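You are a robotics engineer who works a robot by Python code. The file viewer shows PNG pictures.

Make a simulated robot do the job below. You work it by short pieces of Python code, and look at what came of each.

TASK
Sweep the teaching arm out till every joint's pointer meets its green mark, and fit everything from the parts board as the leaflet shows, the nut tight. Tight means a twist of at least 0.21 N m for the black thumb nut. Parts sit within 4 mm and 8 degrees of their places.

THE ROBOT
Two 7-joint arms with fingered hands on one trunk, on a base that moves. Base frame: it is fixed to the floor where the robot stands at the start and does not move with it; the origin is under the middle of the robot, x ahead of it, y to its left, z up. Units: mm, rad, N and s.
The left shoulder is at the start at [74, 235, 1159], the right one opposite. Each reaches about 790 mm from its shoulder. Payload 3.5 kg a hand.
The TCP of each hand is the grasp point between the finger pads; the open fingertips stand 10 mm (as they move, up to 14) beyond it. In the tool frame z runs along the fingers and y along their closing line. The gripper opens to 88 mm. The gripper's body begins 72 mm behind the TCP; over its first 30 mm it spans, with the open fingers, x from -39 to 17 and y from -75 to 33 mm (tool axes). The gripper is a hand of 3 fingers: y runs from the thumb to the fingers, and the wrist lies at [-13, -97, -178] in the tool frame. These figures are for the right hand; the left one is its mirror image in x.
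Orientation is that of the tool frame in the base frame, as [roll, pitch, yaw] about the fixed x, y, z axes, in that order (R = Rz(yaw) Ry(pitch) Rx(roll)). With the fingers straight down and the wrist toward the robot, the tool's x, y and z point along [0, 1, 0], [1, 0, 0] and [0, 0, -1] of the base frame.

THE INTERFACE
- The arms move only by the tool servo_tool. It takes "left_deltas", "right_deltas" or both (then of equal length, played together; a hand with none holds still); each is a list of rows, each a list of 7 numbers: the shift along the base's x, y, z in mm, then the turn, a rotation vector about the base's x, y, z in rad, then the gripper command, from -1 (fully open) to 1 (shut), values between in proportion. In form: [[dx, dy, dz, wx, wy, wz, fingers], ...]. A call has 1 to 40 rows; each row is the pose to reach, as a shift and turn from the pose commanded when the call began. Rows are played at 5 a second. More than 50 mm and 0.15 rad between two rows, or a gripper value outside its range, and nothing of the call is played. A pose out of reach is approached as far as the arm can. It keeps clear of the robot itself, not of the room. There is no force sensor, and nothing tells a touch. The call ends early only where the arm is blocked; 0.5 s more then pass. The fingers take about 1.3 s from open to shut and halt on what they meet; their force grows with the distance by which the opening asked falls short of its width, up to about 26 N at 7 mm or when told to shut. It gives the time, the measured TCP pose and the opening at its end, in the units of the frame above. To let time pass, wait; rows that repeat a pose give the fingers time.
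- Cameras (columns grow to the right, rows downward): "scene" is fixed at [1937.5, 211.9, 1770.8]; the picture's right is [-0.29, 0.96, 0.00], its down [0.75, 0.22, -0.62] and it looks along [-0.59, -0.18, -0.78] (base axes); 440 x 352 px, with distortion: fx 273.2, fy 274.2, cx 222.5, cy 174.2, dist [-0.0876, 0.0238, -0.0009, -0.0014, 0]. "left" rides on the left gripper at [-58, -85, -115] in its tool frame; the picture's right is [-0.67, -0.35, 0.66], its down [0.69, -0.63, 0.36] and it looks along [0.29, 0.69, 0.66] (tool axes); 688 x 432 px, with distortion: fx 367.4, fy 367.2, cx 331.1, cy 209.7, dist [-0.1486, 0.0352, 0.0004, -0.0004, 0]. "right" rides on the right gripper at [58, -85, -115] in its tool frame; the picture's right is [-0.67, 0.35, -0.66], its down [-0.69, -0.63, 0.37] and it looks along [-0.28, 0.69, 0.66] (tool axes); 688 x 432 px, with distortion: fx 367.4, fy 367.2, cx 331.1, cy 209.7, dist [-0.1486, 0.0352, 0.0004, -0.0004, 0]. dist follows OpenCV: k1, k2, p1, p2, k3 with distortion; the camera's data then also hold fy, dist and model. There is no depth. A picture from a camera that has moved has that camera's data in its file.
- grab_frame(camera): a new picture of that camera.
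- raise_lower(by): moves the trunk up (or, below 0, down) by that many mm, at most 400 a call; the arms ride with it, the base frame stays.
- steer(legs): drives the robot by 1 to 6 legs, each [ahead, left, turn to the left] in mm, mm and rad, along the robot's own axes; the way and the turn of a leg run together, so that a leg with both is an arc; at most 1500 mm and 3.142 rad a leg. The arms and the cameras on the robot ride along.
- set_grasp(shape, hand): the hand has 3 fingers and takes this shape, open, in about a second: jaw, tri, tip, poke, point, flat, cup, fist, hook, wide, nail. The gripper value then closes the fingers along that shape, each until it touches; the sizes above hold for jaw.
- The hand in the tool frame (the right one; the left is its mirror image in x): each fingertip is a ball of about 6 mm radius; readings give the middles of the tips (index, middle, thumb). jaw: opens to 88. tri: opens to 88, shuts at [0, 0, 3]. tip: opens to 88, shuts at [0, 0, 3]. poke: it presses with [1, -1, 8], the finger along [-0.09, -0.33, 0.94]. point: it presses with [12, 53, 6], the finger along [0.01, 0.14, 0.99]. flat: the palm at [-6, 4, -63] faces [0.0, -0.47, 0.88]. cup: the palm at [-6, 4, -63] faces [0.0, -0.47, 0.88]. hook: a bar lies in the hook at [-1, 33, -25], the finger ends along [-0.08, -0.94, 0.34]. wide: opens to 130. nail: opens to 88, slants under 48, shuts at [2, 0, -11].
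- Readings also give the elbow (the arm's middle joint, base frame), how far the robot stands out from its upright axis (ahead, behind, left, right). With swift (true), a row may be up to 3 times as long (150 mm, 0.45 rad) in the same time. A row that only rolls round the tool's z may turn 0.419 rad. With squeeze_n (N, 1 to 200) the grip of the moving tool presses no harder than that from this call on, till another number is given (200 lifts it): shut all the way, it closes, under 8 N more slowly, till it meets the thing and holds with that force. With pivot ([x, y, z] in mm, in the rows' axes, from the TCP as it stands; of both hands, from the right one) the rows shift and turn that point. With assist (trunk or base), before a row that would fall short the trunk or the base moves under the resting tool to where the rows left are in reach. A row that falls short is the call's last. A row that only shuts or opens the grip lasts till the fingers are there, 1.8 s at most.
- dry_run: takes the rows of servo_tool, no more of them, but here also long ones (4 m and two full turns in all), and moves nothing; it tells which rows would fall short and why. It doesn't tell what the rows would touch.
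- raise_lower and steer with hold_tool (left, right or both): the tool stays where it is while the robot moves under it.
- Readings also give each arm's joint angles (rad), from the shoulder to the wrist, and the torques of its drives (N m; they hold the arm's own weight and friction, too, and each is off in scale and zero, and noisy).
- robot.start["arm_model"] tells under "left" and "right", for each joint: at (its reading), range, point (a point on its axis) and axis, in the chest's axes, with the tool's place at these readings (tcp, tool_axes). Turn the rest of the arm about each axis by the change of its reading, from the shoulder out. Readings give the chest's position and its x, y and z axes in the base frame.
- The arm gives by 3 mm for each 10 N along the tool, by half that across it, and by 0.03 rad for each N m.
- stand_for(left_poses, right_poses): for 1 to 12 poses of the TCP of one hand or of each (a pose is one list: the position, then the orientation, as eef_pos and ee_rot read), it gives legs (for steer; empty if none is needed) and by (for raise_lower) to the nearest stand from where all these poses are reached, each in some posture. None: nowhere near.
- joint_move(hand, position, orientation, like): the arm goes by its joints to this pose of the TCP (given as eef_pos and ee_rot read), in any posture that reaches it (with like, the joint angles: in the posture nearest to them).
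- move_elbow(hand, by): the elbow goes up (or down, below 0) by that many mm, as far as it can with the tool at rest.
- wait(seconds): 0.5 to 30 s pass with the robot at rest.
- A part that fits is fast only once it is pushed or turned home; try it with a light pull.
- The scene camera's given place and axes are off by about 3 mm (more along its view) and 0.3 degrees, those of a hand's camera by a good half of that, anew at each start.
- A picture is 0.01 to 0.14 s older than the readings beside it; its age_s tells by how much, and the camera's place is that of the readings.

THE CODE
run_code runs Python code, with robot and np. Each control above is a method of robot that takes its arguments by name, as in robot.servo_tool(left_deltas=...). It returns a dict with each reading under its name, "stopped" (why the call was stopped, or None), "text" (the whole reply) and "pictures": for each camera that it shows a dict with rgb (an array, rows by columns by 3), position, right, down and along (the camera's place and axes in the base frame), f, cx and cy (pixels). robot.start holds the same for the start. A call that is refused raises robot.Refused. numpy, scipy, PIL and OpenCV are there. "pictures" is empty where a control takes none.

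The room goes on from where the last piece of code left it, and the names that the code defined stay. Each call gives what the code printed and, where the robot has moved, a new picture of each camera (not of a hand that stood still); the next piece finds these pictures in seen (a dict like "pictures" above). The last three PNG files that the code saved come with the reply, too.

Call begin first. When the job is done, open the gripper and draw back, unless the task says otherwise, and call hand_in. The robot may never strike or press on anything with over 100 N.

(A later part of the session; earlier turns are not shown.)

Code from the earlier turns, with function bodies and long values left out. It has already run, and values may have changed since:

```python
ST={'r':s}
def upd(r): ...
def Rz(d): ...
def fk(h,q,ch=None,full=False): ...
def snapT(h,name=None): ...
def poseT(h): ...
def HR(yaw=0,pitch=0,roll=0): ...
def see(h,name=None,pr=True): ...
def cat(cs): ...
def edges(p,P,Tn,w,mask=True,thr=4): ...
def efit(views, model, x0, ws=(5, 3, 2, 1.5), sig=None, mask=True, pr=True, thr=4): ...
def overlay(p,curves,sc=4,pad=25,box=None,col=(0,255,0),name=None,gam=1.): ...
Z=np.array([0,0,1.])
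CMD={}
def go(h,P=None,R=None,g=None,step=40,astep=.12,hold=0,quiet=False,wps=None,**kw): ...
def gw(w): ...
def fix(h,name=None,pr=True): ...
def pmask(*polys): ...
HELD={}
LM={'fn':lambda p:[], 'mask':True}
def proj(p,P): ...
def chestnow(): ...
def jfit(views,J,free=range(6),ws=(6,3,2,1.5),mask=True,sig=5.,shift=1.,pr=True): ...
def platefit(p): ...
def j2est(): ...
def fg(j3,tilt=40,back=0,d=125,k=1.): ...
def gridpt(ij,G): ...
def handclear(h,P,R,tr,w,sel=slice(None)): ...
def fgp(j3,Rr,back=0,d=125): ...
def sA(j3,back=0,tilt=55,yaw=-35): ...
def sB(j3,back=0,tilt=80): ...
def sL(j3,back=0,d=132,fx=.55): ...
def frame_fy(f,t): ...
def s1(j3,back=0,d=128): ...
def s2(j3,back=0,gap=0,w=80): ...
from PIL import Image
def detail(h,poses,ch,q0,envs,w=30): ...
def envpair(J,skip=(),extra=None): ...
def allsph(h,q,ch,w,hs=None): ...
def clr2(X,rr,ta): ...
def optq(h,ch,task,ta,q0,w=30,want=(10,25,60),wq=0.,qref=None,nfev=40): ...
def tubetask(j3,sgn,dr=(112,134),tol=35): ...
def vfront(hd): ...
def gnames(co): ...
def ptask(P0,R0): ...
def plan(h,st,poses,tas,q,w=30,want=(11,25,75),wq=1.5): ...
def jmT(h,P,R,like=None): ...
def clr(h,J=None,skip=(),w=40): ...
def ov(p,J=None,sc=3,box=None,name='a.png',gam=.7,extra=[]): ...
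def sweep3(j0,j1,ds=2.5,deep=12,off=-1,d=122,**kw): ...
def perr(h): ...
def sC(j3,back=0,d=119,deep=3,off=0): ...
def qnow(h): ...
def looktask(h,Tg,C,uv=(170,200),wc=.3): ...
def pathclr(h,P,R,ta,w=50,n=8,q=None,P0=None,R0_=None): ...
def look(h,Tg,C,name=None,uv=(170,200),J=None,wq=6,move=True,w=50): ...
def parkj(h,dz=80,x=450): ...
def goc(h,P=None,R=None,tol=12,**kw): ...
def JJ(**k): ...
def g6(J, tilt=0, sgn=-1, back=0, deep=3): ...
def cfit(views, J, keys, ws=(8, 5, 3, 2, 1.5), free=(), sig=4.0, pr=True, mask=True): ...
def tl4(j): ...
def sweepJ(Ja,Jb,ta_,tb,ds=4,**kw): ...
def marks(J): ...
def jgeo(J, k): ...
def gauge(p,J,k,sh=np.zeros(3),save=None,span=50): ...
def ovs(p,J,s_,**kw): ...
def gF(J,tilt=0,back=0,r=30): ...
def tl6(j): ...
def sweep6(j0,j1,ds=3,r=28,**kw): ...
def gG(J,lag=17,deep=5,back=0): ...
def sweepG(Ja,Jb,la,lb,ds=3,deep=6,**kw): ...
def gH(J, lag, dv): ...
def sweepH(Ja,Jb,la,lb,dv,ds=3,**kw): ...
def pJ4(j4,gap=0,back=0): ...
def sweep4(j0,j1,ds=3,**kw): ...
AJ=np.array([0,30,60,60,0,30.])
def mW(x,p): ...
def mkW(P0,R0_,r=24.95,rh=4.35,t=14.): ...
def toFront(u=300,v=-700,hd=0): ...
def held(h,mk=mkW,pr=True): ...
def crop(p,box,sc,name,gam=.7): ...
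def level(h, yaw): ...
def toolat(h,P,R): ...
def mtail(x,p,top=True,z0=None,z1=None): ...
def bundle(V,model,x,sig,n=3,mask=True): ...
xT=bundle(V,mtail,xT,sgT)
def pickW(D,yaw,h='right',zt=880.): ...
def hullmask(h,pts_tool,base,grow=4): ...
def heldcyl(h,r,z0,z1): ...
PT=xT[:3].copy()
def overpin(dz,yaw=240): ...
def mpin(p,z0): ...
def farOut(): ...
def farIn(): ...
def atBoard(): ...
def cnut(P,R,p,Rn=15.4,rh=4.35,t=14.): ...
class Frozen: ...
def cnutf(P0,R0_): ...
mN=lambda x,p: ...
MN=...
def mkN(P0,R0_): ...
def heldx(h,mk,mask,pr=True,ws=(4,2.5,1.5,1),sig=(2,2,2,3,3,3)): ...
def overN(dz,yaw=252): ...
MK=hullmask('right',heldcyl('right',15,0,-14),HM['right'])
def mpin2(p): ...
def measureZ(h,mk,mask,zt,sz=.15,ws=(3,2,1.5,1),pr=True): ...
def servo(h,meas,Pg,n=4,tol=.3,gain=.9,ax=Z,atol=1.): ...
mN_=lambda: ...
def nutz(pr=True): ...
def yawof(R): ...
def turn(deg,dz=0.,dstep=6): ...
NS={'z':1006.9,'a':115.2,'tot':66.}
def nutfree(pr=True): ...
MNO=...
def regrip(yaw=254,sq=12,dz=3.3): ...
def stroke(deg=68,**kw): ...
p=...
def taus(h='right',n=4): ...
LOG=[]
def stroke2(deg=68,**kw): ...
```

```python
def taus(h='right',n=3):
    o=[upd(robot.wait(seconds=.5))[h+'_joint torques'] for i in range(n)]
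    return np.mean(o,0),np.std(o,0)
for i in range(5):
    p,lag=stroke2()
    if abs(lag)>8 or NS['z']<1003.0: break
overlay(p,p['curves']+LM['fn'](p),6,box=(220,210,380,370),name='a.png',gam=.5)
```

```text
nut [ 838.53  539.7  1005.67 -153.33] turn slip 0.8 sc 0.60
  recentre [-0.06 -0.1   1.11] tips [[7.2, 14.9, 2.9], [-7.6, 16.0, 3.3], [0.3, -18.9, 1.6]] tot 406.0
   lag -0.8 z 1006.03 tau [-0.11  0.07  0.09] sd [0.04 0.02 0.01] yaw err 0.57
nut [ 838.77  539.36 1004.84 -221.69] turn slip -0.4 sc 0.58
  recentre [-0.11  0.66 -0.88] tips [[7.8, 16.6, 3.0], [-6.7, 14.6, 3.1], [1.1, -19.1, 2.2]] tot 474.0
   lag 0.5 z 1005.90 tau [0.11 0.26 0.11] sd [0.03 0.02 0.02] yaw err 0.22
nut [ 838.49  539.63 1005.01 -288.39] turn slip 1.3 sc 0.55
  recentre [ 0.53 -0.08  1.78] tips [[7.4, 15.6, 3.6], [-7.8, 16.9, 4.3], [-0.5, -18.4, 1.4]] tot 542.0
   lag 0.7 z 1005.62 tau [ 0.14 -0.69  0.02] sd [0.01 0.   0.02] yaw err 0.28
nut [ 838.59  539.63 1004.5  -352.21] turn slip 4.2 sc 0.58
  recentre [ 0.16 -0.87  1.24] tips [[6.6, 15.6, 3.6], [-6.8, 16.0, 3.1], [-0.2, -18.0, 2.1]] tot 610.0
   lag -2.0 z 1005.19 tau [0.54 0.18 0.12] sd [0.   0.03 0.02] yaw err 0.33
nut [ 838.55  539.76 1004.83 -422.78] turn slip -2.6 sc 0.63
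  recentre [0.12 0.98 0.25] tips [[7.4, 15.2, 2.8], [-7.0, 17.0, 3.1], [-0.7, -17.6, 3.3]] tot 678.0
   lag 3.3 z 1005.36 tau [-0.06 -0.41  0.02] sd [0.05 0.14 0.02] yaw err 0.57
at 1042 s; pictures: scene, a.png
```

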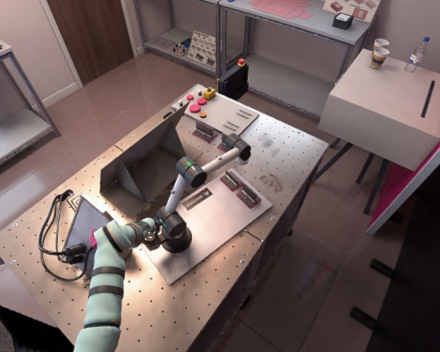

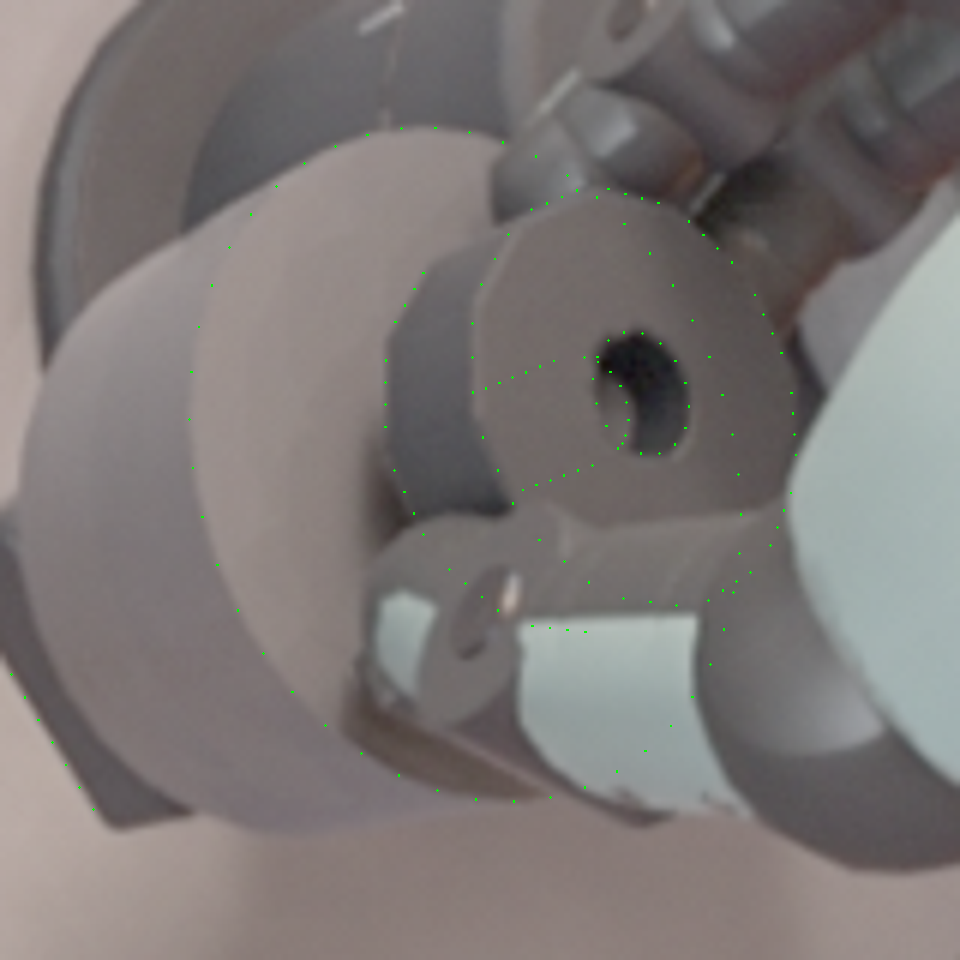

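```python
for i in range(6):
    p,lag=stroke2(70,yaw=256,dz=3.1)
    if abs(lag)>7: break
overlay(p,p['curves']+LM['fn'](p),6,box=(220,210,380,370),name='a.png',gam=.5)
```

```text
nut [ 838.75  539.35 1004.05 -489.38] turn slip 1.4 sc 0.59
  recentre [-0.8  -0.08  0.53] tips [[8.3, 15.9, 3.9], [-6.8, 15.8, 2.6], [0.5, -18.3, 2.0]] tot 748.0
   lag 0.8 z 1004.89 tau [0.21 0.06 0.1 ] sd [0.01 0.02 0.01] yaw err 0.62
nut [ 838.67  539.48 1003.82 -559.33] turn slip 0.0 sc 0.58
  recentre [0.67 0.38 0.51] tips [[7.7, 15.1, 3.1], [-8.4, 15.9, 4.5], [0.6, -17.7, 2.4]] tot 818.0
   lag 3.3 z 1004.82 tau [ 0.22 -0.52  0.03] sd [0.09 0.1  0.03] yaw err 0.45
nut [ 838.54  539.64 1003.51 -626.88] turn slip 2.5 sc 0.59
  recentre [ 0.32 -0.    0.85] tips [[7.9, 15.3, 3.5], [-7.8, 15.8, 2.2], [0.5, -17.6, 1.8]] tot 888.0
   lag 2.5 z 1004.42 tau [0.38 0.3  0.13] sd [0.01 0.02 0.03] yaw err 0.28
nut [ 838.58  539.5  1003.32 -692.69] turn slip 4.2 sc 0.59
  recentre [ 0.71 -0.04  0.72] tips [[8.4, 14.3, 4.3], [-7.5, 17.7, 2.7], [0.2, -18.1, 1.5]] tot 958.0
   lag -0.3 z 1004.33 tau [-0.2  -1.23 -0.06] sd [0.02 0.03 0.01] yaw err 0.16
nut [ 838.52  539.69 1002.37 -764.95] turn slip -2.3 sc 0.61
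  recentre [-0.74 -0.9   0.3 ] tips [[7.7, 16.0, 2.9], [-8.3, 15.5, 3.6], [0.5, -17.8, 1.8]] tot 1028.0
   lag 2.8 z 1004.03 tau [0.11 0.07 0.1 ] sd [0.01 0.02 0.02] yaw err 0.45
nut [ 838.58  539.6  1001.92 -831.29] turn slip 3.7 sc 0.61
  recentre [-0.66  0.75  0.62] tips [[8.1, 15.4, 3.4], [-8.0, 15.7, 2.8], [-1.2, -18.3, 2.0]] tot 1098.0
   lag 2.9 z 1003.57 tau [ 0.18 -0.2   0.06] sd [0.03 0.06 0.  ] yaw err 0.34
at 1108 s; pictures: scene, a.png
```

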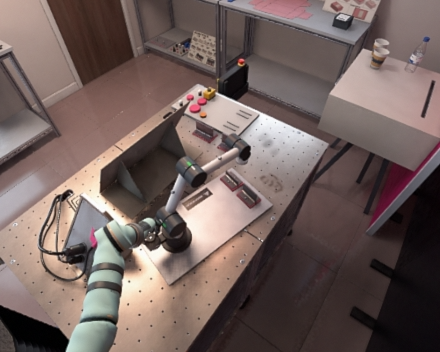

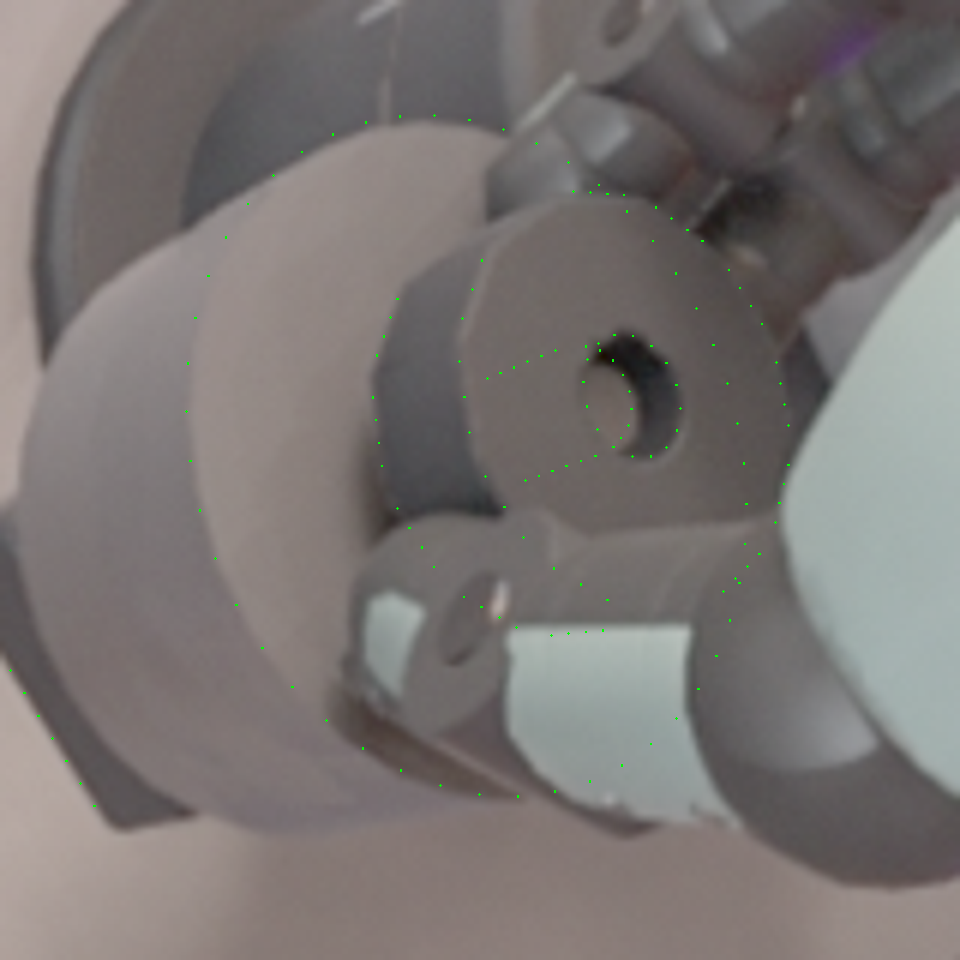

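```python
def twist(t,q,t0):
    # wrist joints only: unknown vertical twist + two lateral forces at the nut
    P,R,pts,axs=fk('right',q,chestnow(),True);C=np.r_[PT[:2],P[2]-2];A=np.array([[axs[i]@Z,*np.cross(axs[i],C-pts[i])[:2]/1000] for i in(4,5,6)])
    return np.linalg.solve(A,(t-t0)[4:]),A
T0=np.mean([l[1] for l in LOG],0)
print([round(twist(l[1],l[2],T0)[0][0],3) for l in LOG]);print(twist(LOG[-1][1],LOG[-1][2],T0)[1])
def regrip(yaw=254,sq=12,dz=3.3):
    go('right',g=gw(39),quiet=True,hold=2)
    P0,R0_=CMD['right'];y0=yawof(R0_);n=int(np.ceil(abs(yaw-y0)/12))
    go('right',wps=[(P0,HR(y0+(yaw-y0)*i/n),None) for i in range(1,n+1)],astep=.15,quiet=True,hold=1)
    p,x=nutfree();Pg=np.r_[PT[:2],max(x[2],1002.6)-dz];e=Pg-p['ttrue'][0]
    if np.abs(e).max()>.6: go('right',CMD['right'][0]+e*.9,hold=1,quiet=True)
    go('right',g=1,squeeze_n=sq,quiet=True);HELD['right']=(np.array([0,0,-dz]),CMD['right'][1].T@Rz(x[3]));return p,x,e
for i in range(5):
    p,lag=stroke2(70,yaw=256,dz=3.0);m=twist(LOG[-1][1],LOG[-1][2],T0)[0];print('   twist',m)
    if abs(lag)>7 or abs(m[0])>.12: break
overlay(p,p['curves']+LM['fn'](p),6,box=(220,210,380,370),name='a.png',gam=.5)
```

```text
[np.float64(0.02), np.float64(0.05), np.float64(-0.048), np.float64(0.019), np.float64(-0.0), np.float64(0.017), np.float64(-0.024), np.float64(0.03), np.float64(-0.07), np.float64(0.013), np.float64(0.003)]
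[[-0.14  0.12 -0.11]
 [ 0.08 -0.04 -0.18]
 [-0.8  -0.01 -0.03]]
nut [ 838.65  539.55 1001.71 -900.53] turn slip 0.8 sc 0.65
  recentre [0.84 0.28 1.08] tips [[6.7, 17.5, 3.0], [-7.6, 16.5, 2.6], [0.0, -17.3, 2.4]] tot 1168.0
   lag 3.2 z 1003.45 tau [0.31 0.06 0.11] sd [0.01 0.02 0.02] yaw err 0.16
   twist [ 0.    0.1  -1.41]
nut [ 838.57  539.5  1001.34 -967.97] turn slip 2.6 sc 0.55
  recentre [ 0.95 -0.93  1.85] tips [[6.6, 14.0, 4.5], [-6.9, 17.0, 3.6], [0.7, -17.2, 2.5]] tot 1238.0
   lag 1.7 z 1003.17 tau [-0.32 -1.1  -0.04] sd [0.01 0.   0.01] yaw err 0.33
   twist [-0.07  0.55  4.85]
nut [  838.66   539.59  1000.83 -1035.83] turn slip 2.1 sc 0.61
  recentre [-0.86 -0.67 -0.13] tips [[7.1, 15.8, 3.3], [-8.0, 16.4, 2.7], [-1.1, -19.0, 1.9]] tot 1308.0
   lag 3.7 z 1002.87 tau [0.29 0.45 0.15] sd [0.01 0.01 0.01] yaw err 0.56
   twist [ 0.03 -1.62 -3.18]
nut [  838.66   539.58  1000.99 -1099.7 ] turn slip 6.1 sc 0.62
  recentre [-0.09  1.35  1.3 ] tips [[6.4, 16.4, 2.9], [-7.2, 16.7, 2.6], [-0.3, -18.0, 2.2]] tot 1378.0
   lag 1.5 z 1002.82 tau [ 0.24 -0.11  0.07] sd [0.01 0.02 0.03] yaw err 0.39
   twist [ 0.01  0.39 -0.57]
nut [  838.61   539.77  1001.03 -1167.55] turn slip 2.2 sc 0.62
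  recentre [-1.02 -0.22  0.53] tips [[8.8, 16.5, 3.2], [-8.9, 16.1, 3.9], [-0.8, -18.2, 2.1]] tot 1448.0
   lag 2.6 z 1002.42 tau [0.05 0.22 0.12] sd [0.   0.   0.01] yaw err 0.39
   twist [ 0.03 -2.31 -1.7 ]
at 1164 s; pictures: scene, a.png
```

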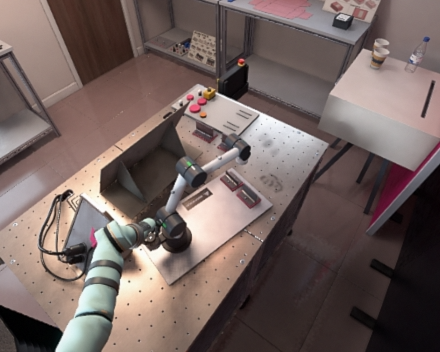

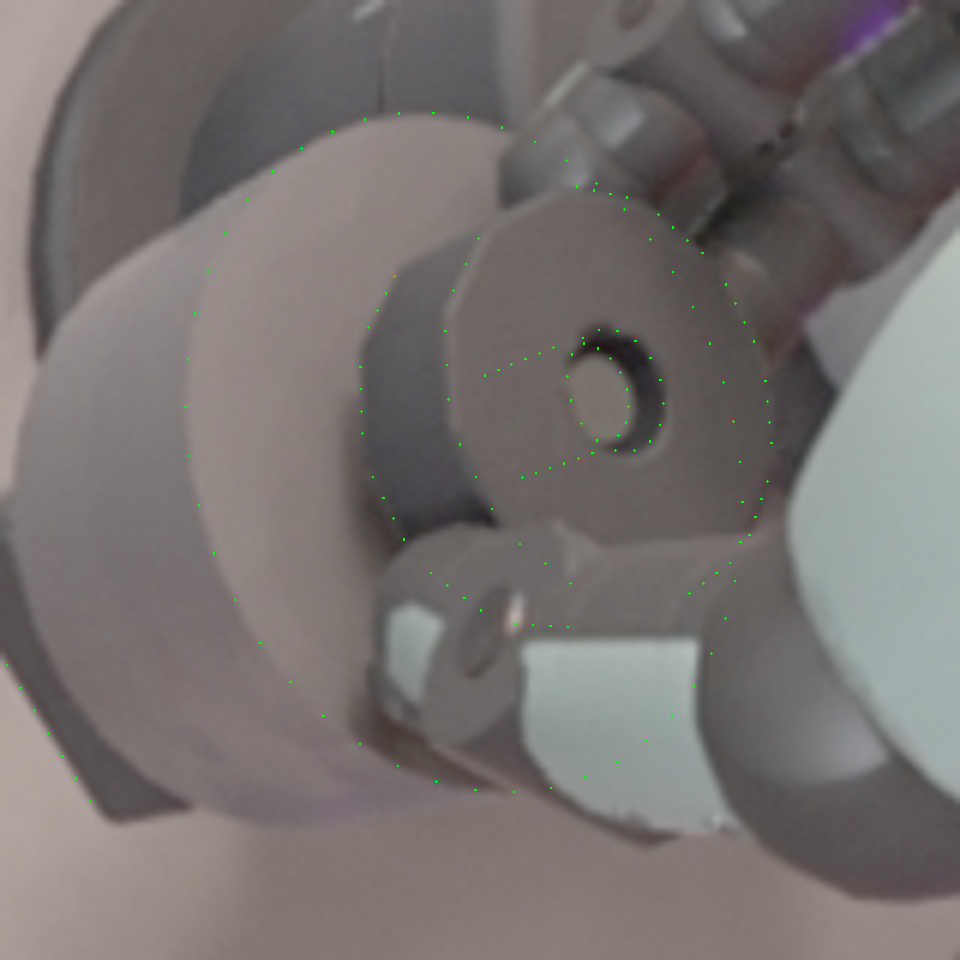

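```python
for i in range(4):
    p,lag=stroke2(70,yaw=256,dz=3.0);m=twist(LOG[-1][1],LOG[-1][2],T0)[0];print('   twist',m)
    if abs(lag)>7 or abs(m[0])>.1: break
overlay(p,p['curves']+LM['fn'](p),6,box=(220,210,380,370),name='a.png',gam=.5)
```

```text
nut [  838.84   539.44  1001.31 -1237.19] turn slip 0.4 sc 0.60
  recentre [0.62 0.37 0.47] tips [[7.8, 15.2, 3.2], [-7.5, 16.8, 3.7], [-2.1, -17.6, 2.2]] tot 1518.0
   lag 3.7 z 1002.41 tau [ 0.44 -0.29  0.15] sd [0.04 0.02 0.01] yaw err 0.39
   twist [-0.13  2.32 -0.08]
at 1174 s; pictures: scene, a.png
```

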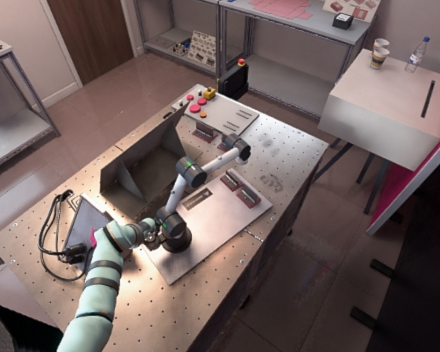

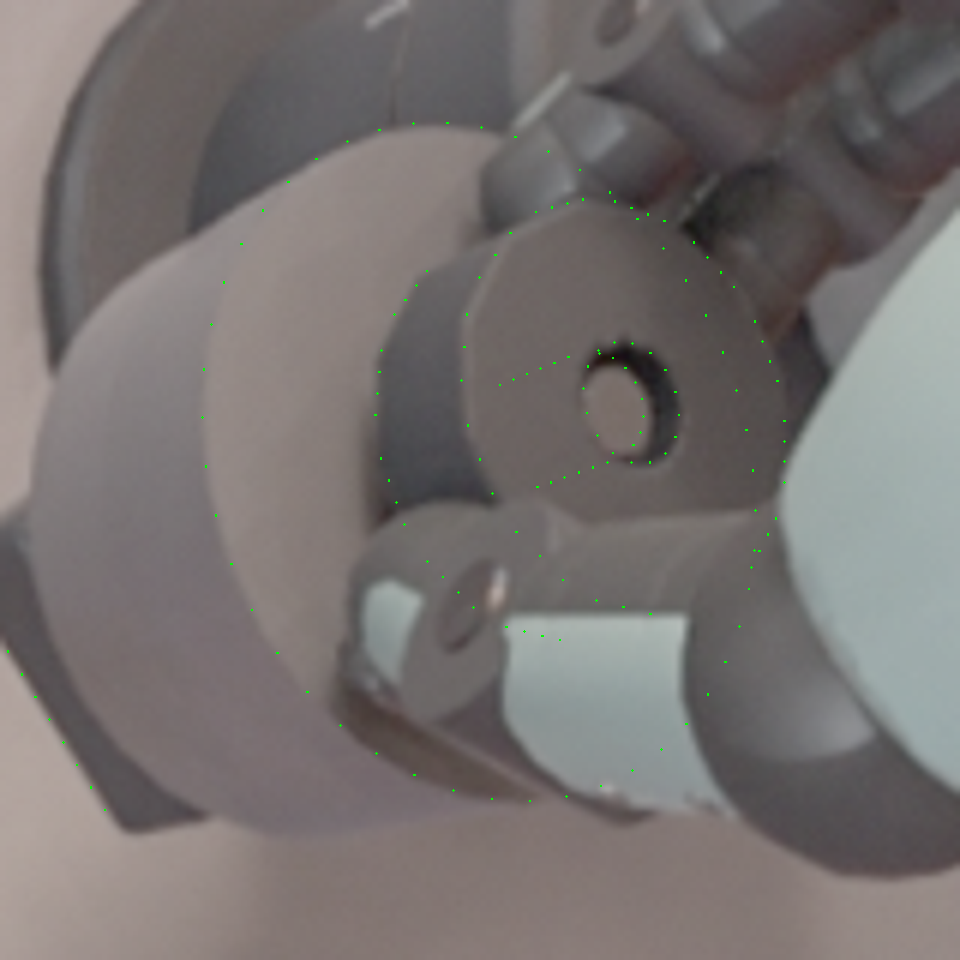

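```python
def tighten(deg,n=3):
    p,x,e=regrip(yaw=186+deg,sq=26,dz=3.0);a_0=x[3];print('tips',ST['r']['right_fingertips'])
    for i in range(n):
        turn(-deg/n,0,dstep=4);t,s=taus(n=2);m=twist(t,qnow('right'),T0)[0]
        R0_=poseT('right')[1];HELD['right']=(HELD['right'][0],R0_.T@Rz(NS['a']-deg/n*.6));pp,x=nutz(False);NS['a']=x[3]
        print(' hand %.0f nut %.1f'%(-deg*(i+1)/n,x[3]-a_0),'twist',m,'tau',t[4:],ST['r']['right_fingertips'])
    return pp
p=tighten(24)
overlay(p,p['curves']+LM['fn'](p),6,box=(220,210,380,370),name='a.png',gam=.5)
```

```text
nut [  838.75   540.74  1001.75 -1324.13] turn slip 13.1 sc 0.42
tips [[6.9, 14.1, 3.3], [-8.3, 16.3, 3.0], [1.4, -17.6, 1.0]]
 hand -8 nut 1438.7 twist [-0.04 -4.68  1.35] tau [-0.49 -0.07  0.04] [[7.1, 13.1, 2.6], [-7.1, 15.3, 3.4], [-0.5, -18.1, 1.7]]
 hand -16 nut 1437.8 twist [-0.12 -5.85  2.34] tau [-0.72 -0.27  0.08] [[7.1, 13.0, 3.1], [-7.0, 15.9, 3.5], [-1.8, -18.6, 2.5]]
 hand -24 nut 1429.3 twist [-0.12 -3.37  2.62] tau [-0.49 -0.53  0.1 ] [[7.1, 13.0, 3.1], [-7.0, 15.9, 3.5], [0.8, -17.4, 2.8]]
at 1185 s; pictures: scene, a.png
```

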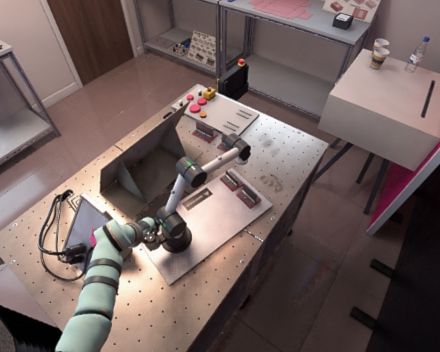

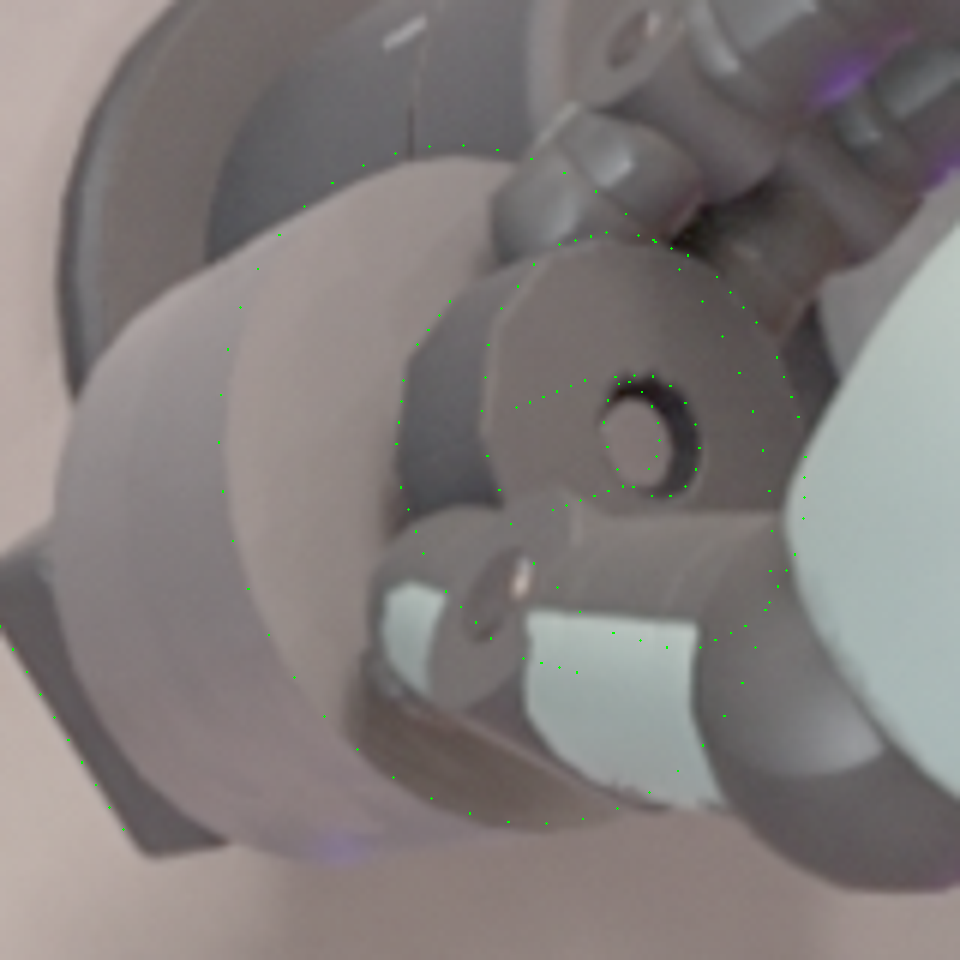

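```python
go('right',g=gw(40),quiet=True,hold=3)
P0=CMD['right'][0];go('right',wps=[(P0+[0,0,4],HR(y_),None) for y_ in(198,210,222,234,246)],astep=.22 if False else .14,quiet=True)
goc('right',P0+[0,0,40],HR(246),quiet=True);LM['fn']=lambda p:mtail(xT,p,z0=986)[2:3];LM['mask']=True
Vn=[fix('right')];goc('right',np.r_[PT[:2],1045]+[12,8,0],HR(205),quiet=True);Vn.append(fix('right'))
xW2=efit(Vn,lambda x,p:mW(x,p)[:1],[839.3,539.6,988.2,24.95,4.35,14],sig=[1,1,.3,.05,.1,.1],ws=(4,3,2,1.5))
def nutfit(Vn,pr=True):
    best=None
    for a0 in(0,10,20):
        P0=np.r_[PT[:2],1002.2];f=mkN(P0,Rz(a0));m=lambda x,p:f(x[:3],Rz(x[3]),p)
        x=efit(Vn,m,[*P0,a0],sig=[1,1,1,6],ws=(4,2.5,1.5,1),pr=False);sc=0
        for p in Vn:
            Pp,Tn=cat(m(x,p));t,nn,ok=edges(p,Pp,Tn,1.5,True);sc+=np.where(ok,np.minimum(np.abs(((proj(p,Pp)-t)*nn).sum(1)),1),.5).mean()
        if best is None or sc<best[0]: best=(sc,x,m)
    if pr: print('nut',best[1],best[0])
    return best[1:]
xn,m_=nutfit(Vn);overlay(Vn[1],m_(xn,Vn[1])+mW(xW2,Vn[1])[:1],8,name='a.png',gam=.5,pad=15)
```

```text
loc n 5 12 tcp [ 839.45  537.81 1038.96] d [-2.4  -0.93 -0.19] [-0.02  0.   -0.08]
loc n 8 12 tcp [ 850.06  548.8  1045.19] d [-1.62 -0.3   0.19] [ 0.2  -0.2  -0.11]
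fit [839.48 540.46 987.95  25.09   4.35  14.  ] n 82 med 0.27 in 0.90
nut [ 838.68  540.78 1001.37   15.61] 0.8086261979560487
at 1192 s; pictures: scene, right, a.png
```

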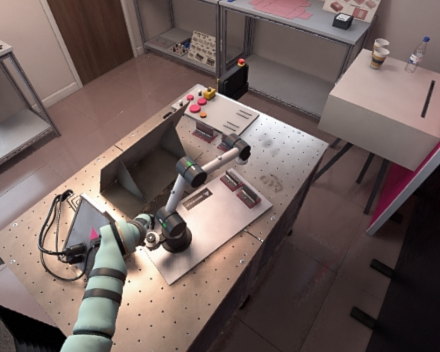

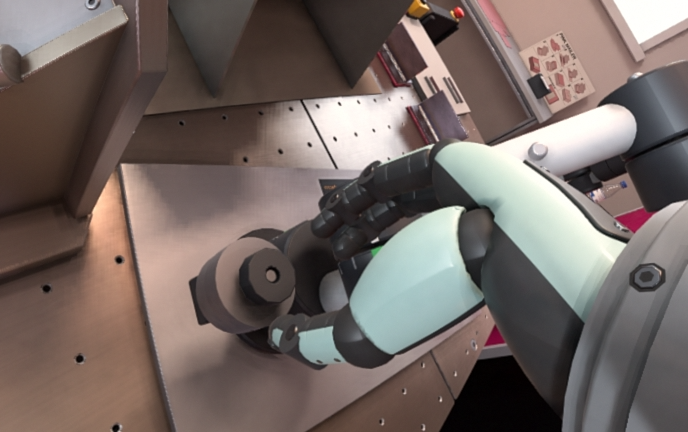

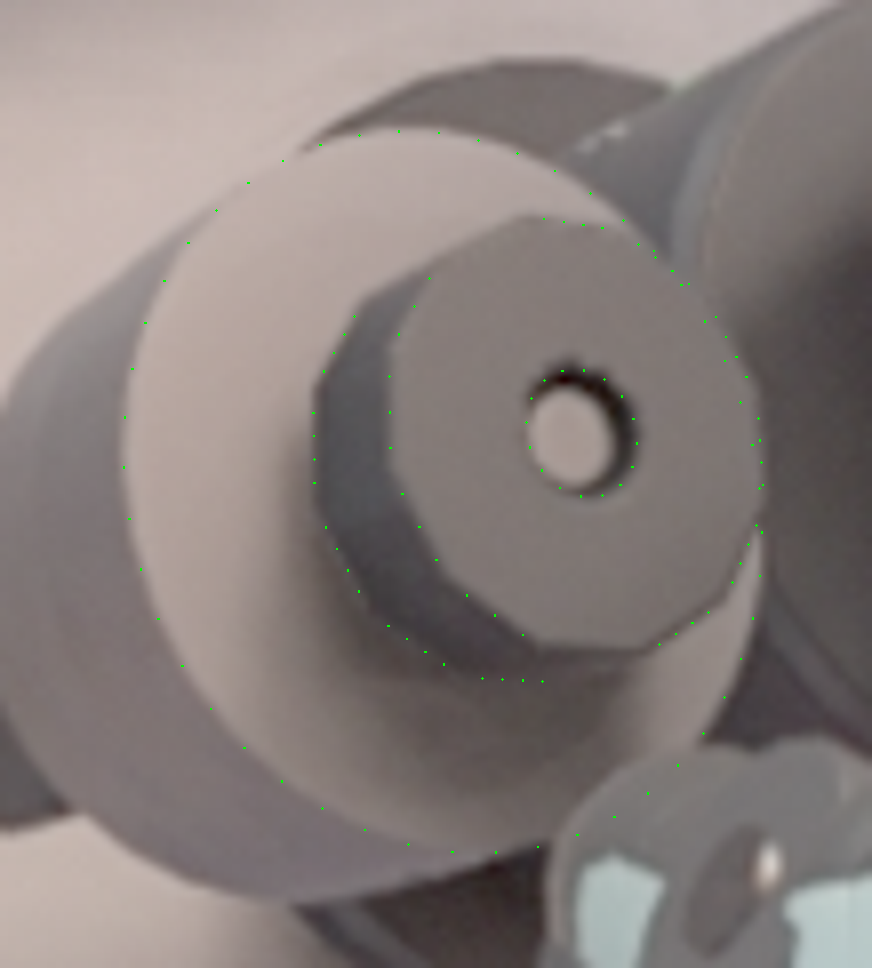

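```python
PT[:2]=[838.8,540.7];xT[:2]=PT[:2];xT[5]+=.85
LM['fn']=lambda p:mtail(xT,p,z0=986)[2:3]+mW(xW2,p)[:1];LM['mask']=MK
NS['z'],NS['a']=1001.8,xn[3]
goc('right',np.r_[PT[:2],1030],HR(246),quiet=True);fix('right',pr=False);goc('right',np.r_[PT[:2],999.6],step=8,hold=1,quiet=True)
def centre(n=2):
    for i in range(n+1):
        p=see('right',pr=False);e=np.r_[PT[:2],999.3]-p['ttrue'][0]
        if np.abs(e).max()<.6 or i==n: break
        go('right',CMD['right'][0]+e*.85,hold=1,quiet=True)
    print('centred',e);return p
centre();HELD['right']=(np.array([0,0,-3.]),np.eye(3));BASE=[]
for i in range(4): turn(-15,0,dstep=4);BASE.append(taus(n=2)[0]);print(BASE[-1][4:],see('right',pr=False)['ttrue'][0]-np.r_[PT[:2],999.3])
P0=CMD['right'][0];go('right',wps=[(P0,HR(y_),None) for y_ in(198,210,222,234,246)],astep=.14,quiet=True,hold=1)
def tighten():
    centre();p,x=nutfree();a_0=x[3];go('right',g=1,squeeze_n=26,quiet=True);print('tips',ST['r']['right_fingertips'])
    for i in range(4):
        HELD['right']=(np.array([0,0,-3.]),np.eye(3));turn(-15,0,dstep=4);t,s=taus(n=2);m=twist(t,qnow('right'),BASE[i])[0]
        best=None;pp=see('right',pr=False)
        for da in(0,-7,-14):
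            P0=np.r_[PT[:2],1001.8];f=mkN(P0,Rz(NS['a']+da));m_=lambda x,p:f(x[:3],Rz(x[3]),p);x=efit([pp],m_,[*P0,NS['a']+da],sig=[.6,.6,.4,4],mask=MN,ws=(3,2,1.5,1),pr=False)
            Pp,Tn=cat(m_(x,pp));tt,nn,ok=edges(pp,Pp,Tn,1.5,MN);sc=np.where(ok,np.minimum(np.abs(((proj(pp,Pp)-tt)*nn).sum(1)),1),.5).mean()
            if best is None or sc<best[0]: best=(sc,x,m_(x,pp))
        NS['a']=best[1][3];pp['curves']=best[2]
        print(' hand %d nut %.1f'%(-15*(i+1),NS['a']-a_0),'twist',m,'dtau',(t-BASE[i])[4:],ST['r']['right_fingertips'])
    return pp
p=tighten();overlay(p,p['curves'],6,box=(220,210,380,370),name='a.png',gam=.5)
```

```text
centred [0.58 0.36 0.04]
[0.23 0.12 0.07] [0.5  0.07 0.16]
[0.12 0.14 0.07] [ 0.14 -0.46  0.55]
[-0.01  0.13  0.08] [ 0.22 -0.46 -0.11]
[-0.73 -0.43  0.17] [ 1.68 -2.76  1.37]
centred [-0.08  0.05  1.27]
nut [ 838.77  540.86 1001.99   15.86] turn slip 0.2 sc 0.48
tips [[6.9, 15.3, 3.3], [-8.3, 14.7, 2.1], [-1.2, -18.5, 2.1]]
 hand -15 nut -9.6 twist [-0.12  0.59  0.93] dtau [-0.08 -0.1   0.09] [[7.0, 14.8, 3.0], [-8.1, 14.7, 3.5], [-1.6, -17.7, 2.7]]
 hand -30 nut -14.4 twist [-0.21 -2.27  4.96] dtau [-0.84 -0.36 -0.01] [[6.3, 13.0, 3.6], [-7.8, 16.4, 2.6], [1.9, -16.8, 1.8]]
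 hand -45 nut -19.7 twist [-0.21 -1.97  7.34] dtau [-0.98 -1.   -0.07] [[7.7, 12.4, 3.1], [-6.3, 16.4, 3.3], [-1.2, -16.8, 2.1]]
 hand -60 nut -37.4 twist [ 0.11  3.46 -1.  ] dtau [ 0.44  0.04 -0.08] [[8.9, 13.0, 2.9], [-10.1, 15.2, 3.0], [1.9, -16.3, 2.1]]
at 1217 s; pictures: scene, right, a.png
```

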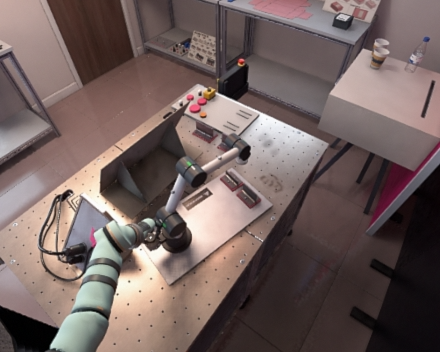

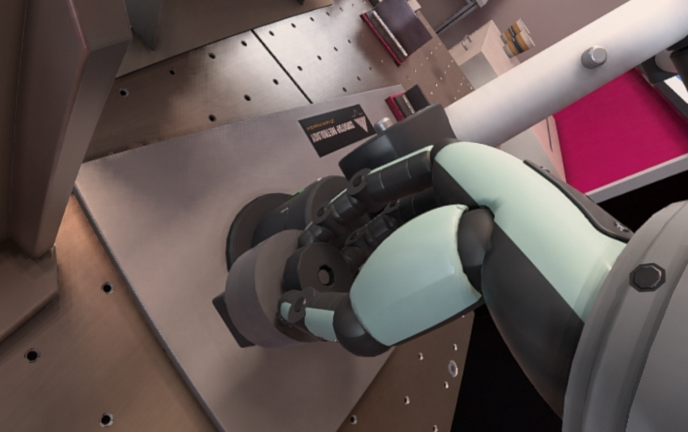

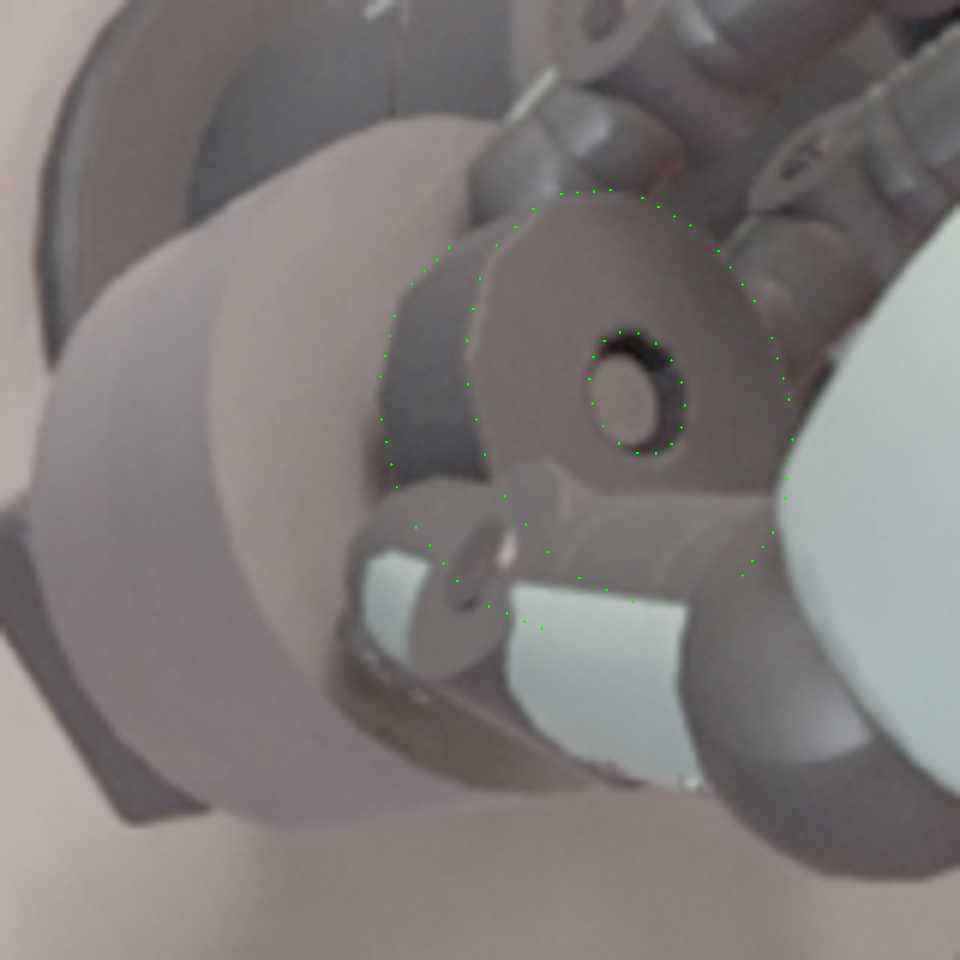

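```python
def nutangle():
    P0,R0_=CMD['right'];y0=yawof(R0_)
    go('right',g=gw(33),quiet=True,hold=3)
    go('right',P0+[0,0,22],step=8,quiet=True);goc('right',np.r_[PT[:2],1042]+[12,8,0],HR(215),g=gw(40),quiet=True);Va=[fix('right',pr=False)]
    goc('right',np.r_[PT[:2],1035],HR(250),quiet=True);Va.append(fix('right',pr=False))
    x,m_=nutfit(Va,False);print('nut centre',x[:3],'angle mod 30: %.1f'%(x[3]%30));NS['a']=x[3]
    overlay(Va[0],m_(x,Va[0]),8,name='b.png',gam=.5,pad=15);return x,Va
LM['mask']=True;xn,Va=nutangle()
J=jfit(Va,AJ,free=[0,1],shift=1.);gauge(Va[1],AJ,2)
```

```text
nut centre [ 838.94  540.8  1001.88] angle mod 30: 8.1
J [-0.16 31.43 60.   60.    0.   30.  ] shift [ 0.16 -0.    0.56] n 195 in 0.55
J2 green 5.0 (w 3.5, 11) pointer 46.5 (w 7.5, 42) -> off 41.5 about axis view ang 12
at 1223 s; pictures: scene, right, b.png
```

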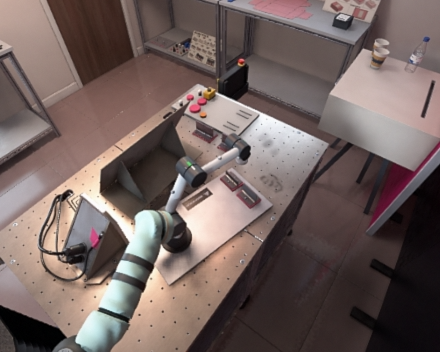

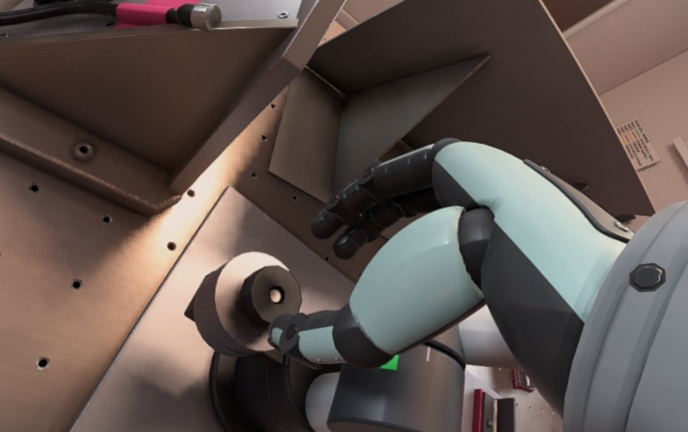

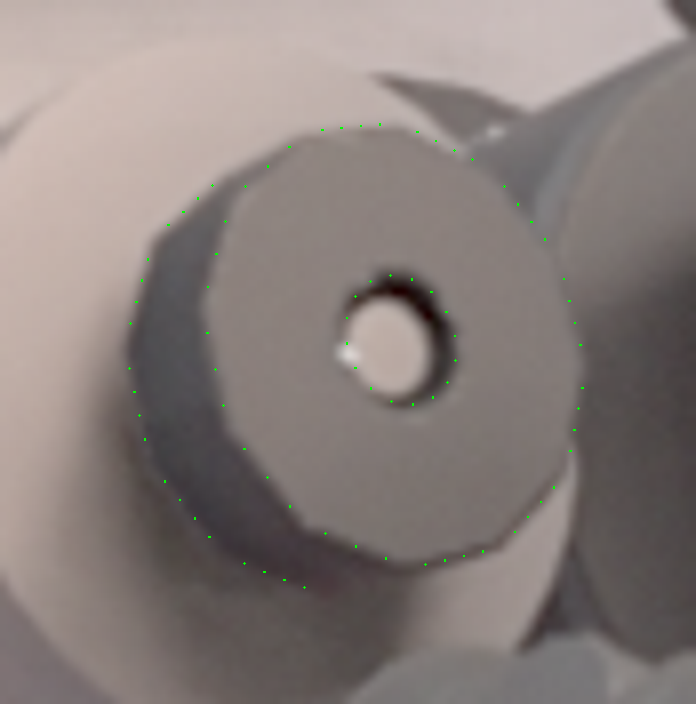

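```python
LM['mask']=MK;PT[:2]=xn[:2]
def centre(z=998.4,n=3):
    for i in range(n+1):
        p=see('right',pr=False);e=np.r_[PT[:2],z]-p['ttrue'][0]
        if np.abs(e).max()<.55 or i==n: break
        go('right',CMD['right'][0]+e*.8,hold=1,quiet=True)
    print('centred',e);return p
def down():
    goc('right',np.r_[PT[:2],1020],HR(256),g=gw(38),quiet=True);fix('right',pr=False);goc('right',np.r_[PT[:2],1000],step=8,hold=1,quiet=True);centre()
down();HELD['right']=(np.array([0,0,-3.]),np.eye(3));BASE=[]
for i in range(4): turn(-12.5,0,dstep=4);BASE.append(taus(n=2)[0]);print(BASE[-1][4:])
P0=CMD['right'][0];go('right',wps=[(P0,HR(y_),None) for y_ in(218,230,243,256)],astep=.14,quiet=True,hold=1)
def tighten():
    centre();go('right',g=1,squeeze_n=200,quiet=True);print('tips',ST['r']['right_fingertips']);ims=[]
    for i in range(4):
        HELD['right']=(np.array([0,0,-3.]),np.eye(3));r=turn(-12.5,0,dstep=4.2);t1=np.array(r['right_joint torques']);t,s=taus(n=2);q=qnow('right')
        print(' hand %d'%(-12.5*(i+1)),'twist now %.2f'%twist(t1,q,BASE[i])[0][0],'after 1 s',twist(t,q,BASE[i])[0],ST['r']['right_fingertips'])
        ims.append(snapT('right')['rgb'][215:335,265:375])
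    Image.fromarray((255*(np.hstack(ims)/255.)**.5).astype(np.uint8)).resize((1760,480),Image.BICUBIC).save('a.png')
tighten();LM['mask']=True;xn,Va=nutangle();LM['mask']=MK
```

```text
centred [-0.2  -0.22 -0.41]
[0.3  0.01 0.07]
[0.23 0.13 0.06]
[0.14 0.14 0.09]
[0.07 0.08 0.06]
centred [-0.24 -0.36 -0.26]
tips [[8.3, 15.5, 2.6], [-8.2, 15.6, 1.9], [-1.8, -16.6, 1.9]]
 hand -12 twist now -0.17 after 1 s [-0.22 -2.03 -0.51] [[7.4, 14.0, 2.6], [-7.8, 16.5, 3.1], [4.6, -15.7, 2.1]]
 hand -25 twist now -0.32 after 1 s [-0.27 -8.98  1.92] [[6.9, 12.2, 3.0], [-7.8, 16.5, 3.1], [1.6, -17.5, 1.6]]
 hand -37 twist now -0.32 after 1 s [-0.24 -8.05  5.67] [[6.9, 12.2, 3.0], [-9.1, 16.9, 2.7], [-2.1, -17.0, 1.7]]
 hand -50 twist now -0.43 after 1 s [-0.37 -3.81  7.46] [[7.0, 11.0, 2.4], [-9.1, 16.9, 2.7], [-2.1, -17.0, 1.7]]
nut centre [ 838.83  540.79 1001.84] angle mod 30: 20.1
at 1251 s; pictures: scene, a.png, b.png
```

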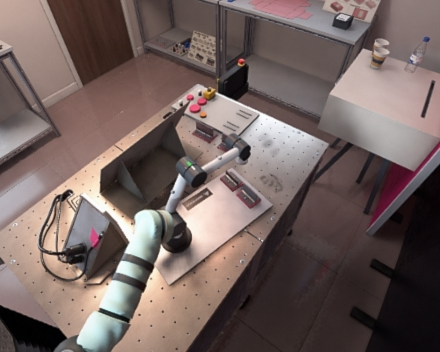

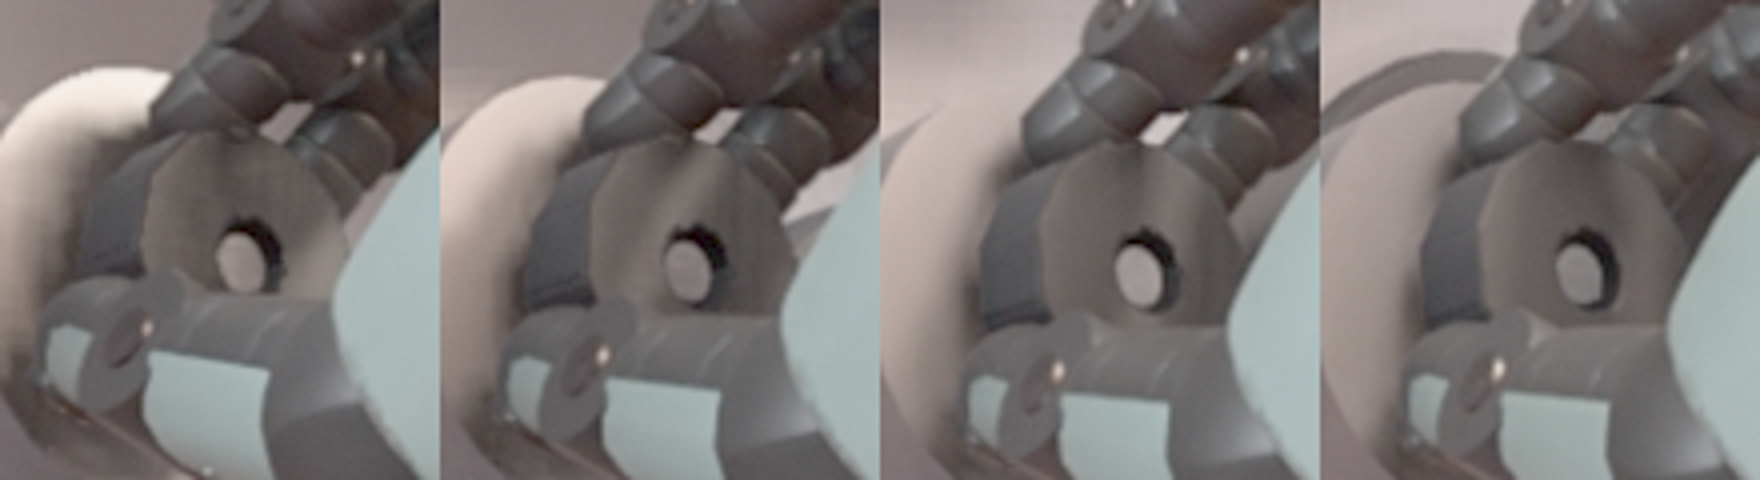

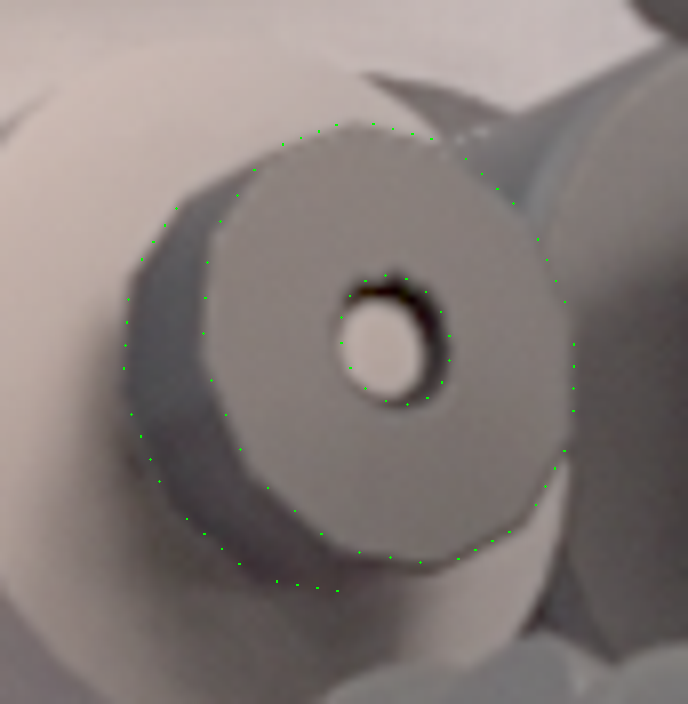

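```python
down();tighten();LM['mask']=True;xn,Va=nutangle()
```

```text
centred [-0.07 -0.76 -0.33]
centred [-0.59  0.36  0.05]
tips [[7.0, 14.3, 2.4], [-7.3, 17.5, 3.1], [-0.3, -17.7, 2.5]]
 hand -12 twist now -0.19 after 1 s [-0.23 -6.62 -0.82] [[7.9, 13.8, 2.8], [-6.0, 17.6, 3.4], [-2.5, -16.9, 2.3]]
 hand -25 twist now -0.39 after 1 s [-0.35 -1.63  1.89] [[8.2, 15.1, 2.8], [-6.7, 18.0, 2.6], [-1.0, -17.1, 2.3]]
 hand -37 twist now -0.36 after 1 s [-0.12  6.51 13.24] [[5.0, 9.0, 2.1], [-8.2, 11.8, 2.4], [12.4, 11.9, -8.2]]
 hand -50 twist now -0.27 after 1 s [-0.21 11.08 13.4 ] [[4.2, 8.7, 1.9], [-4.8, 11.8, 2.2], [11.2, 12.2, -7.2]]
nut centre [ 839.71  541.59 1003.18] angle mod 30: 26.0
at 1272 s; pictures: scene, a.png, b.png
```

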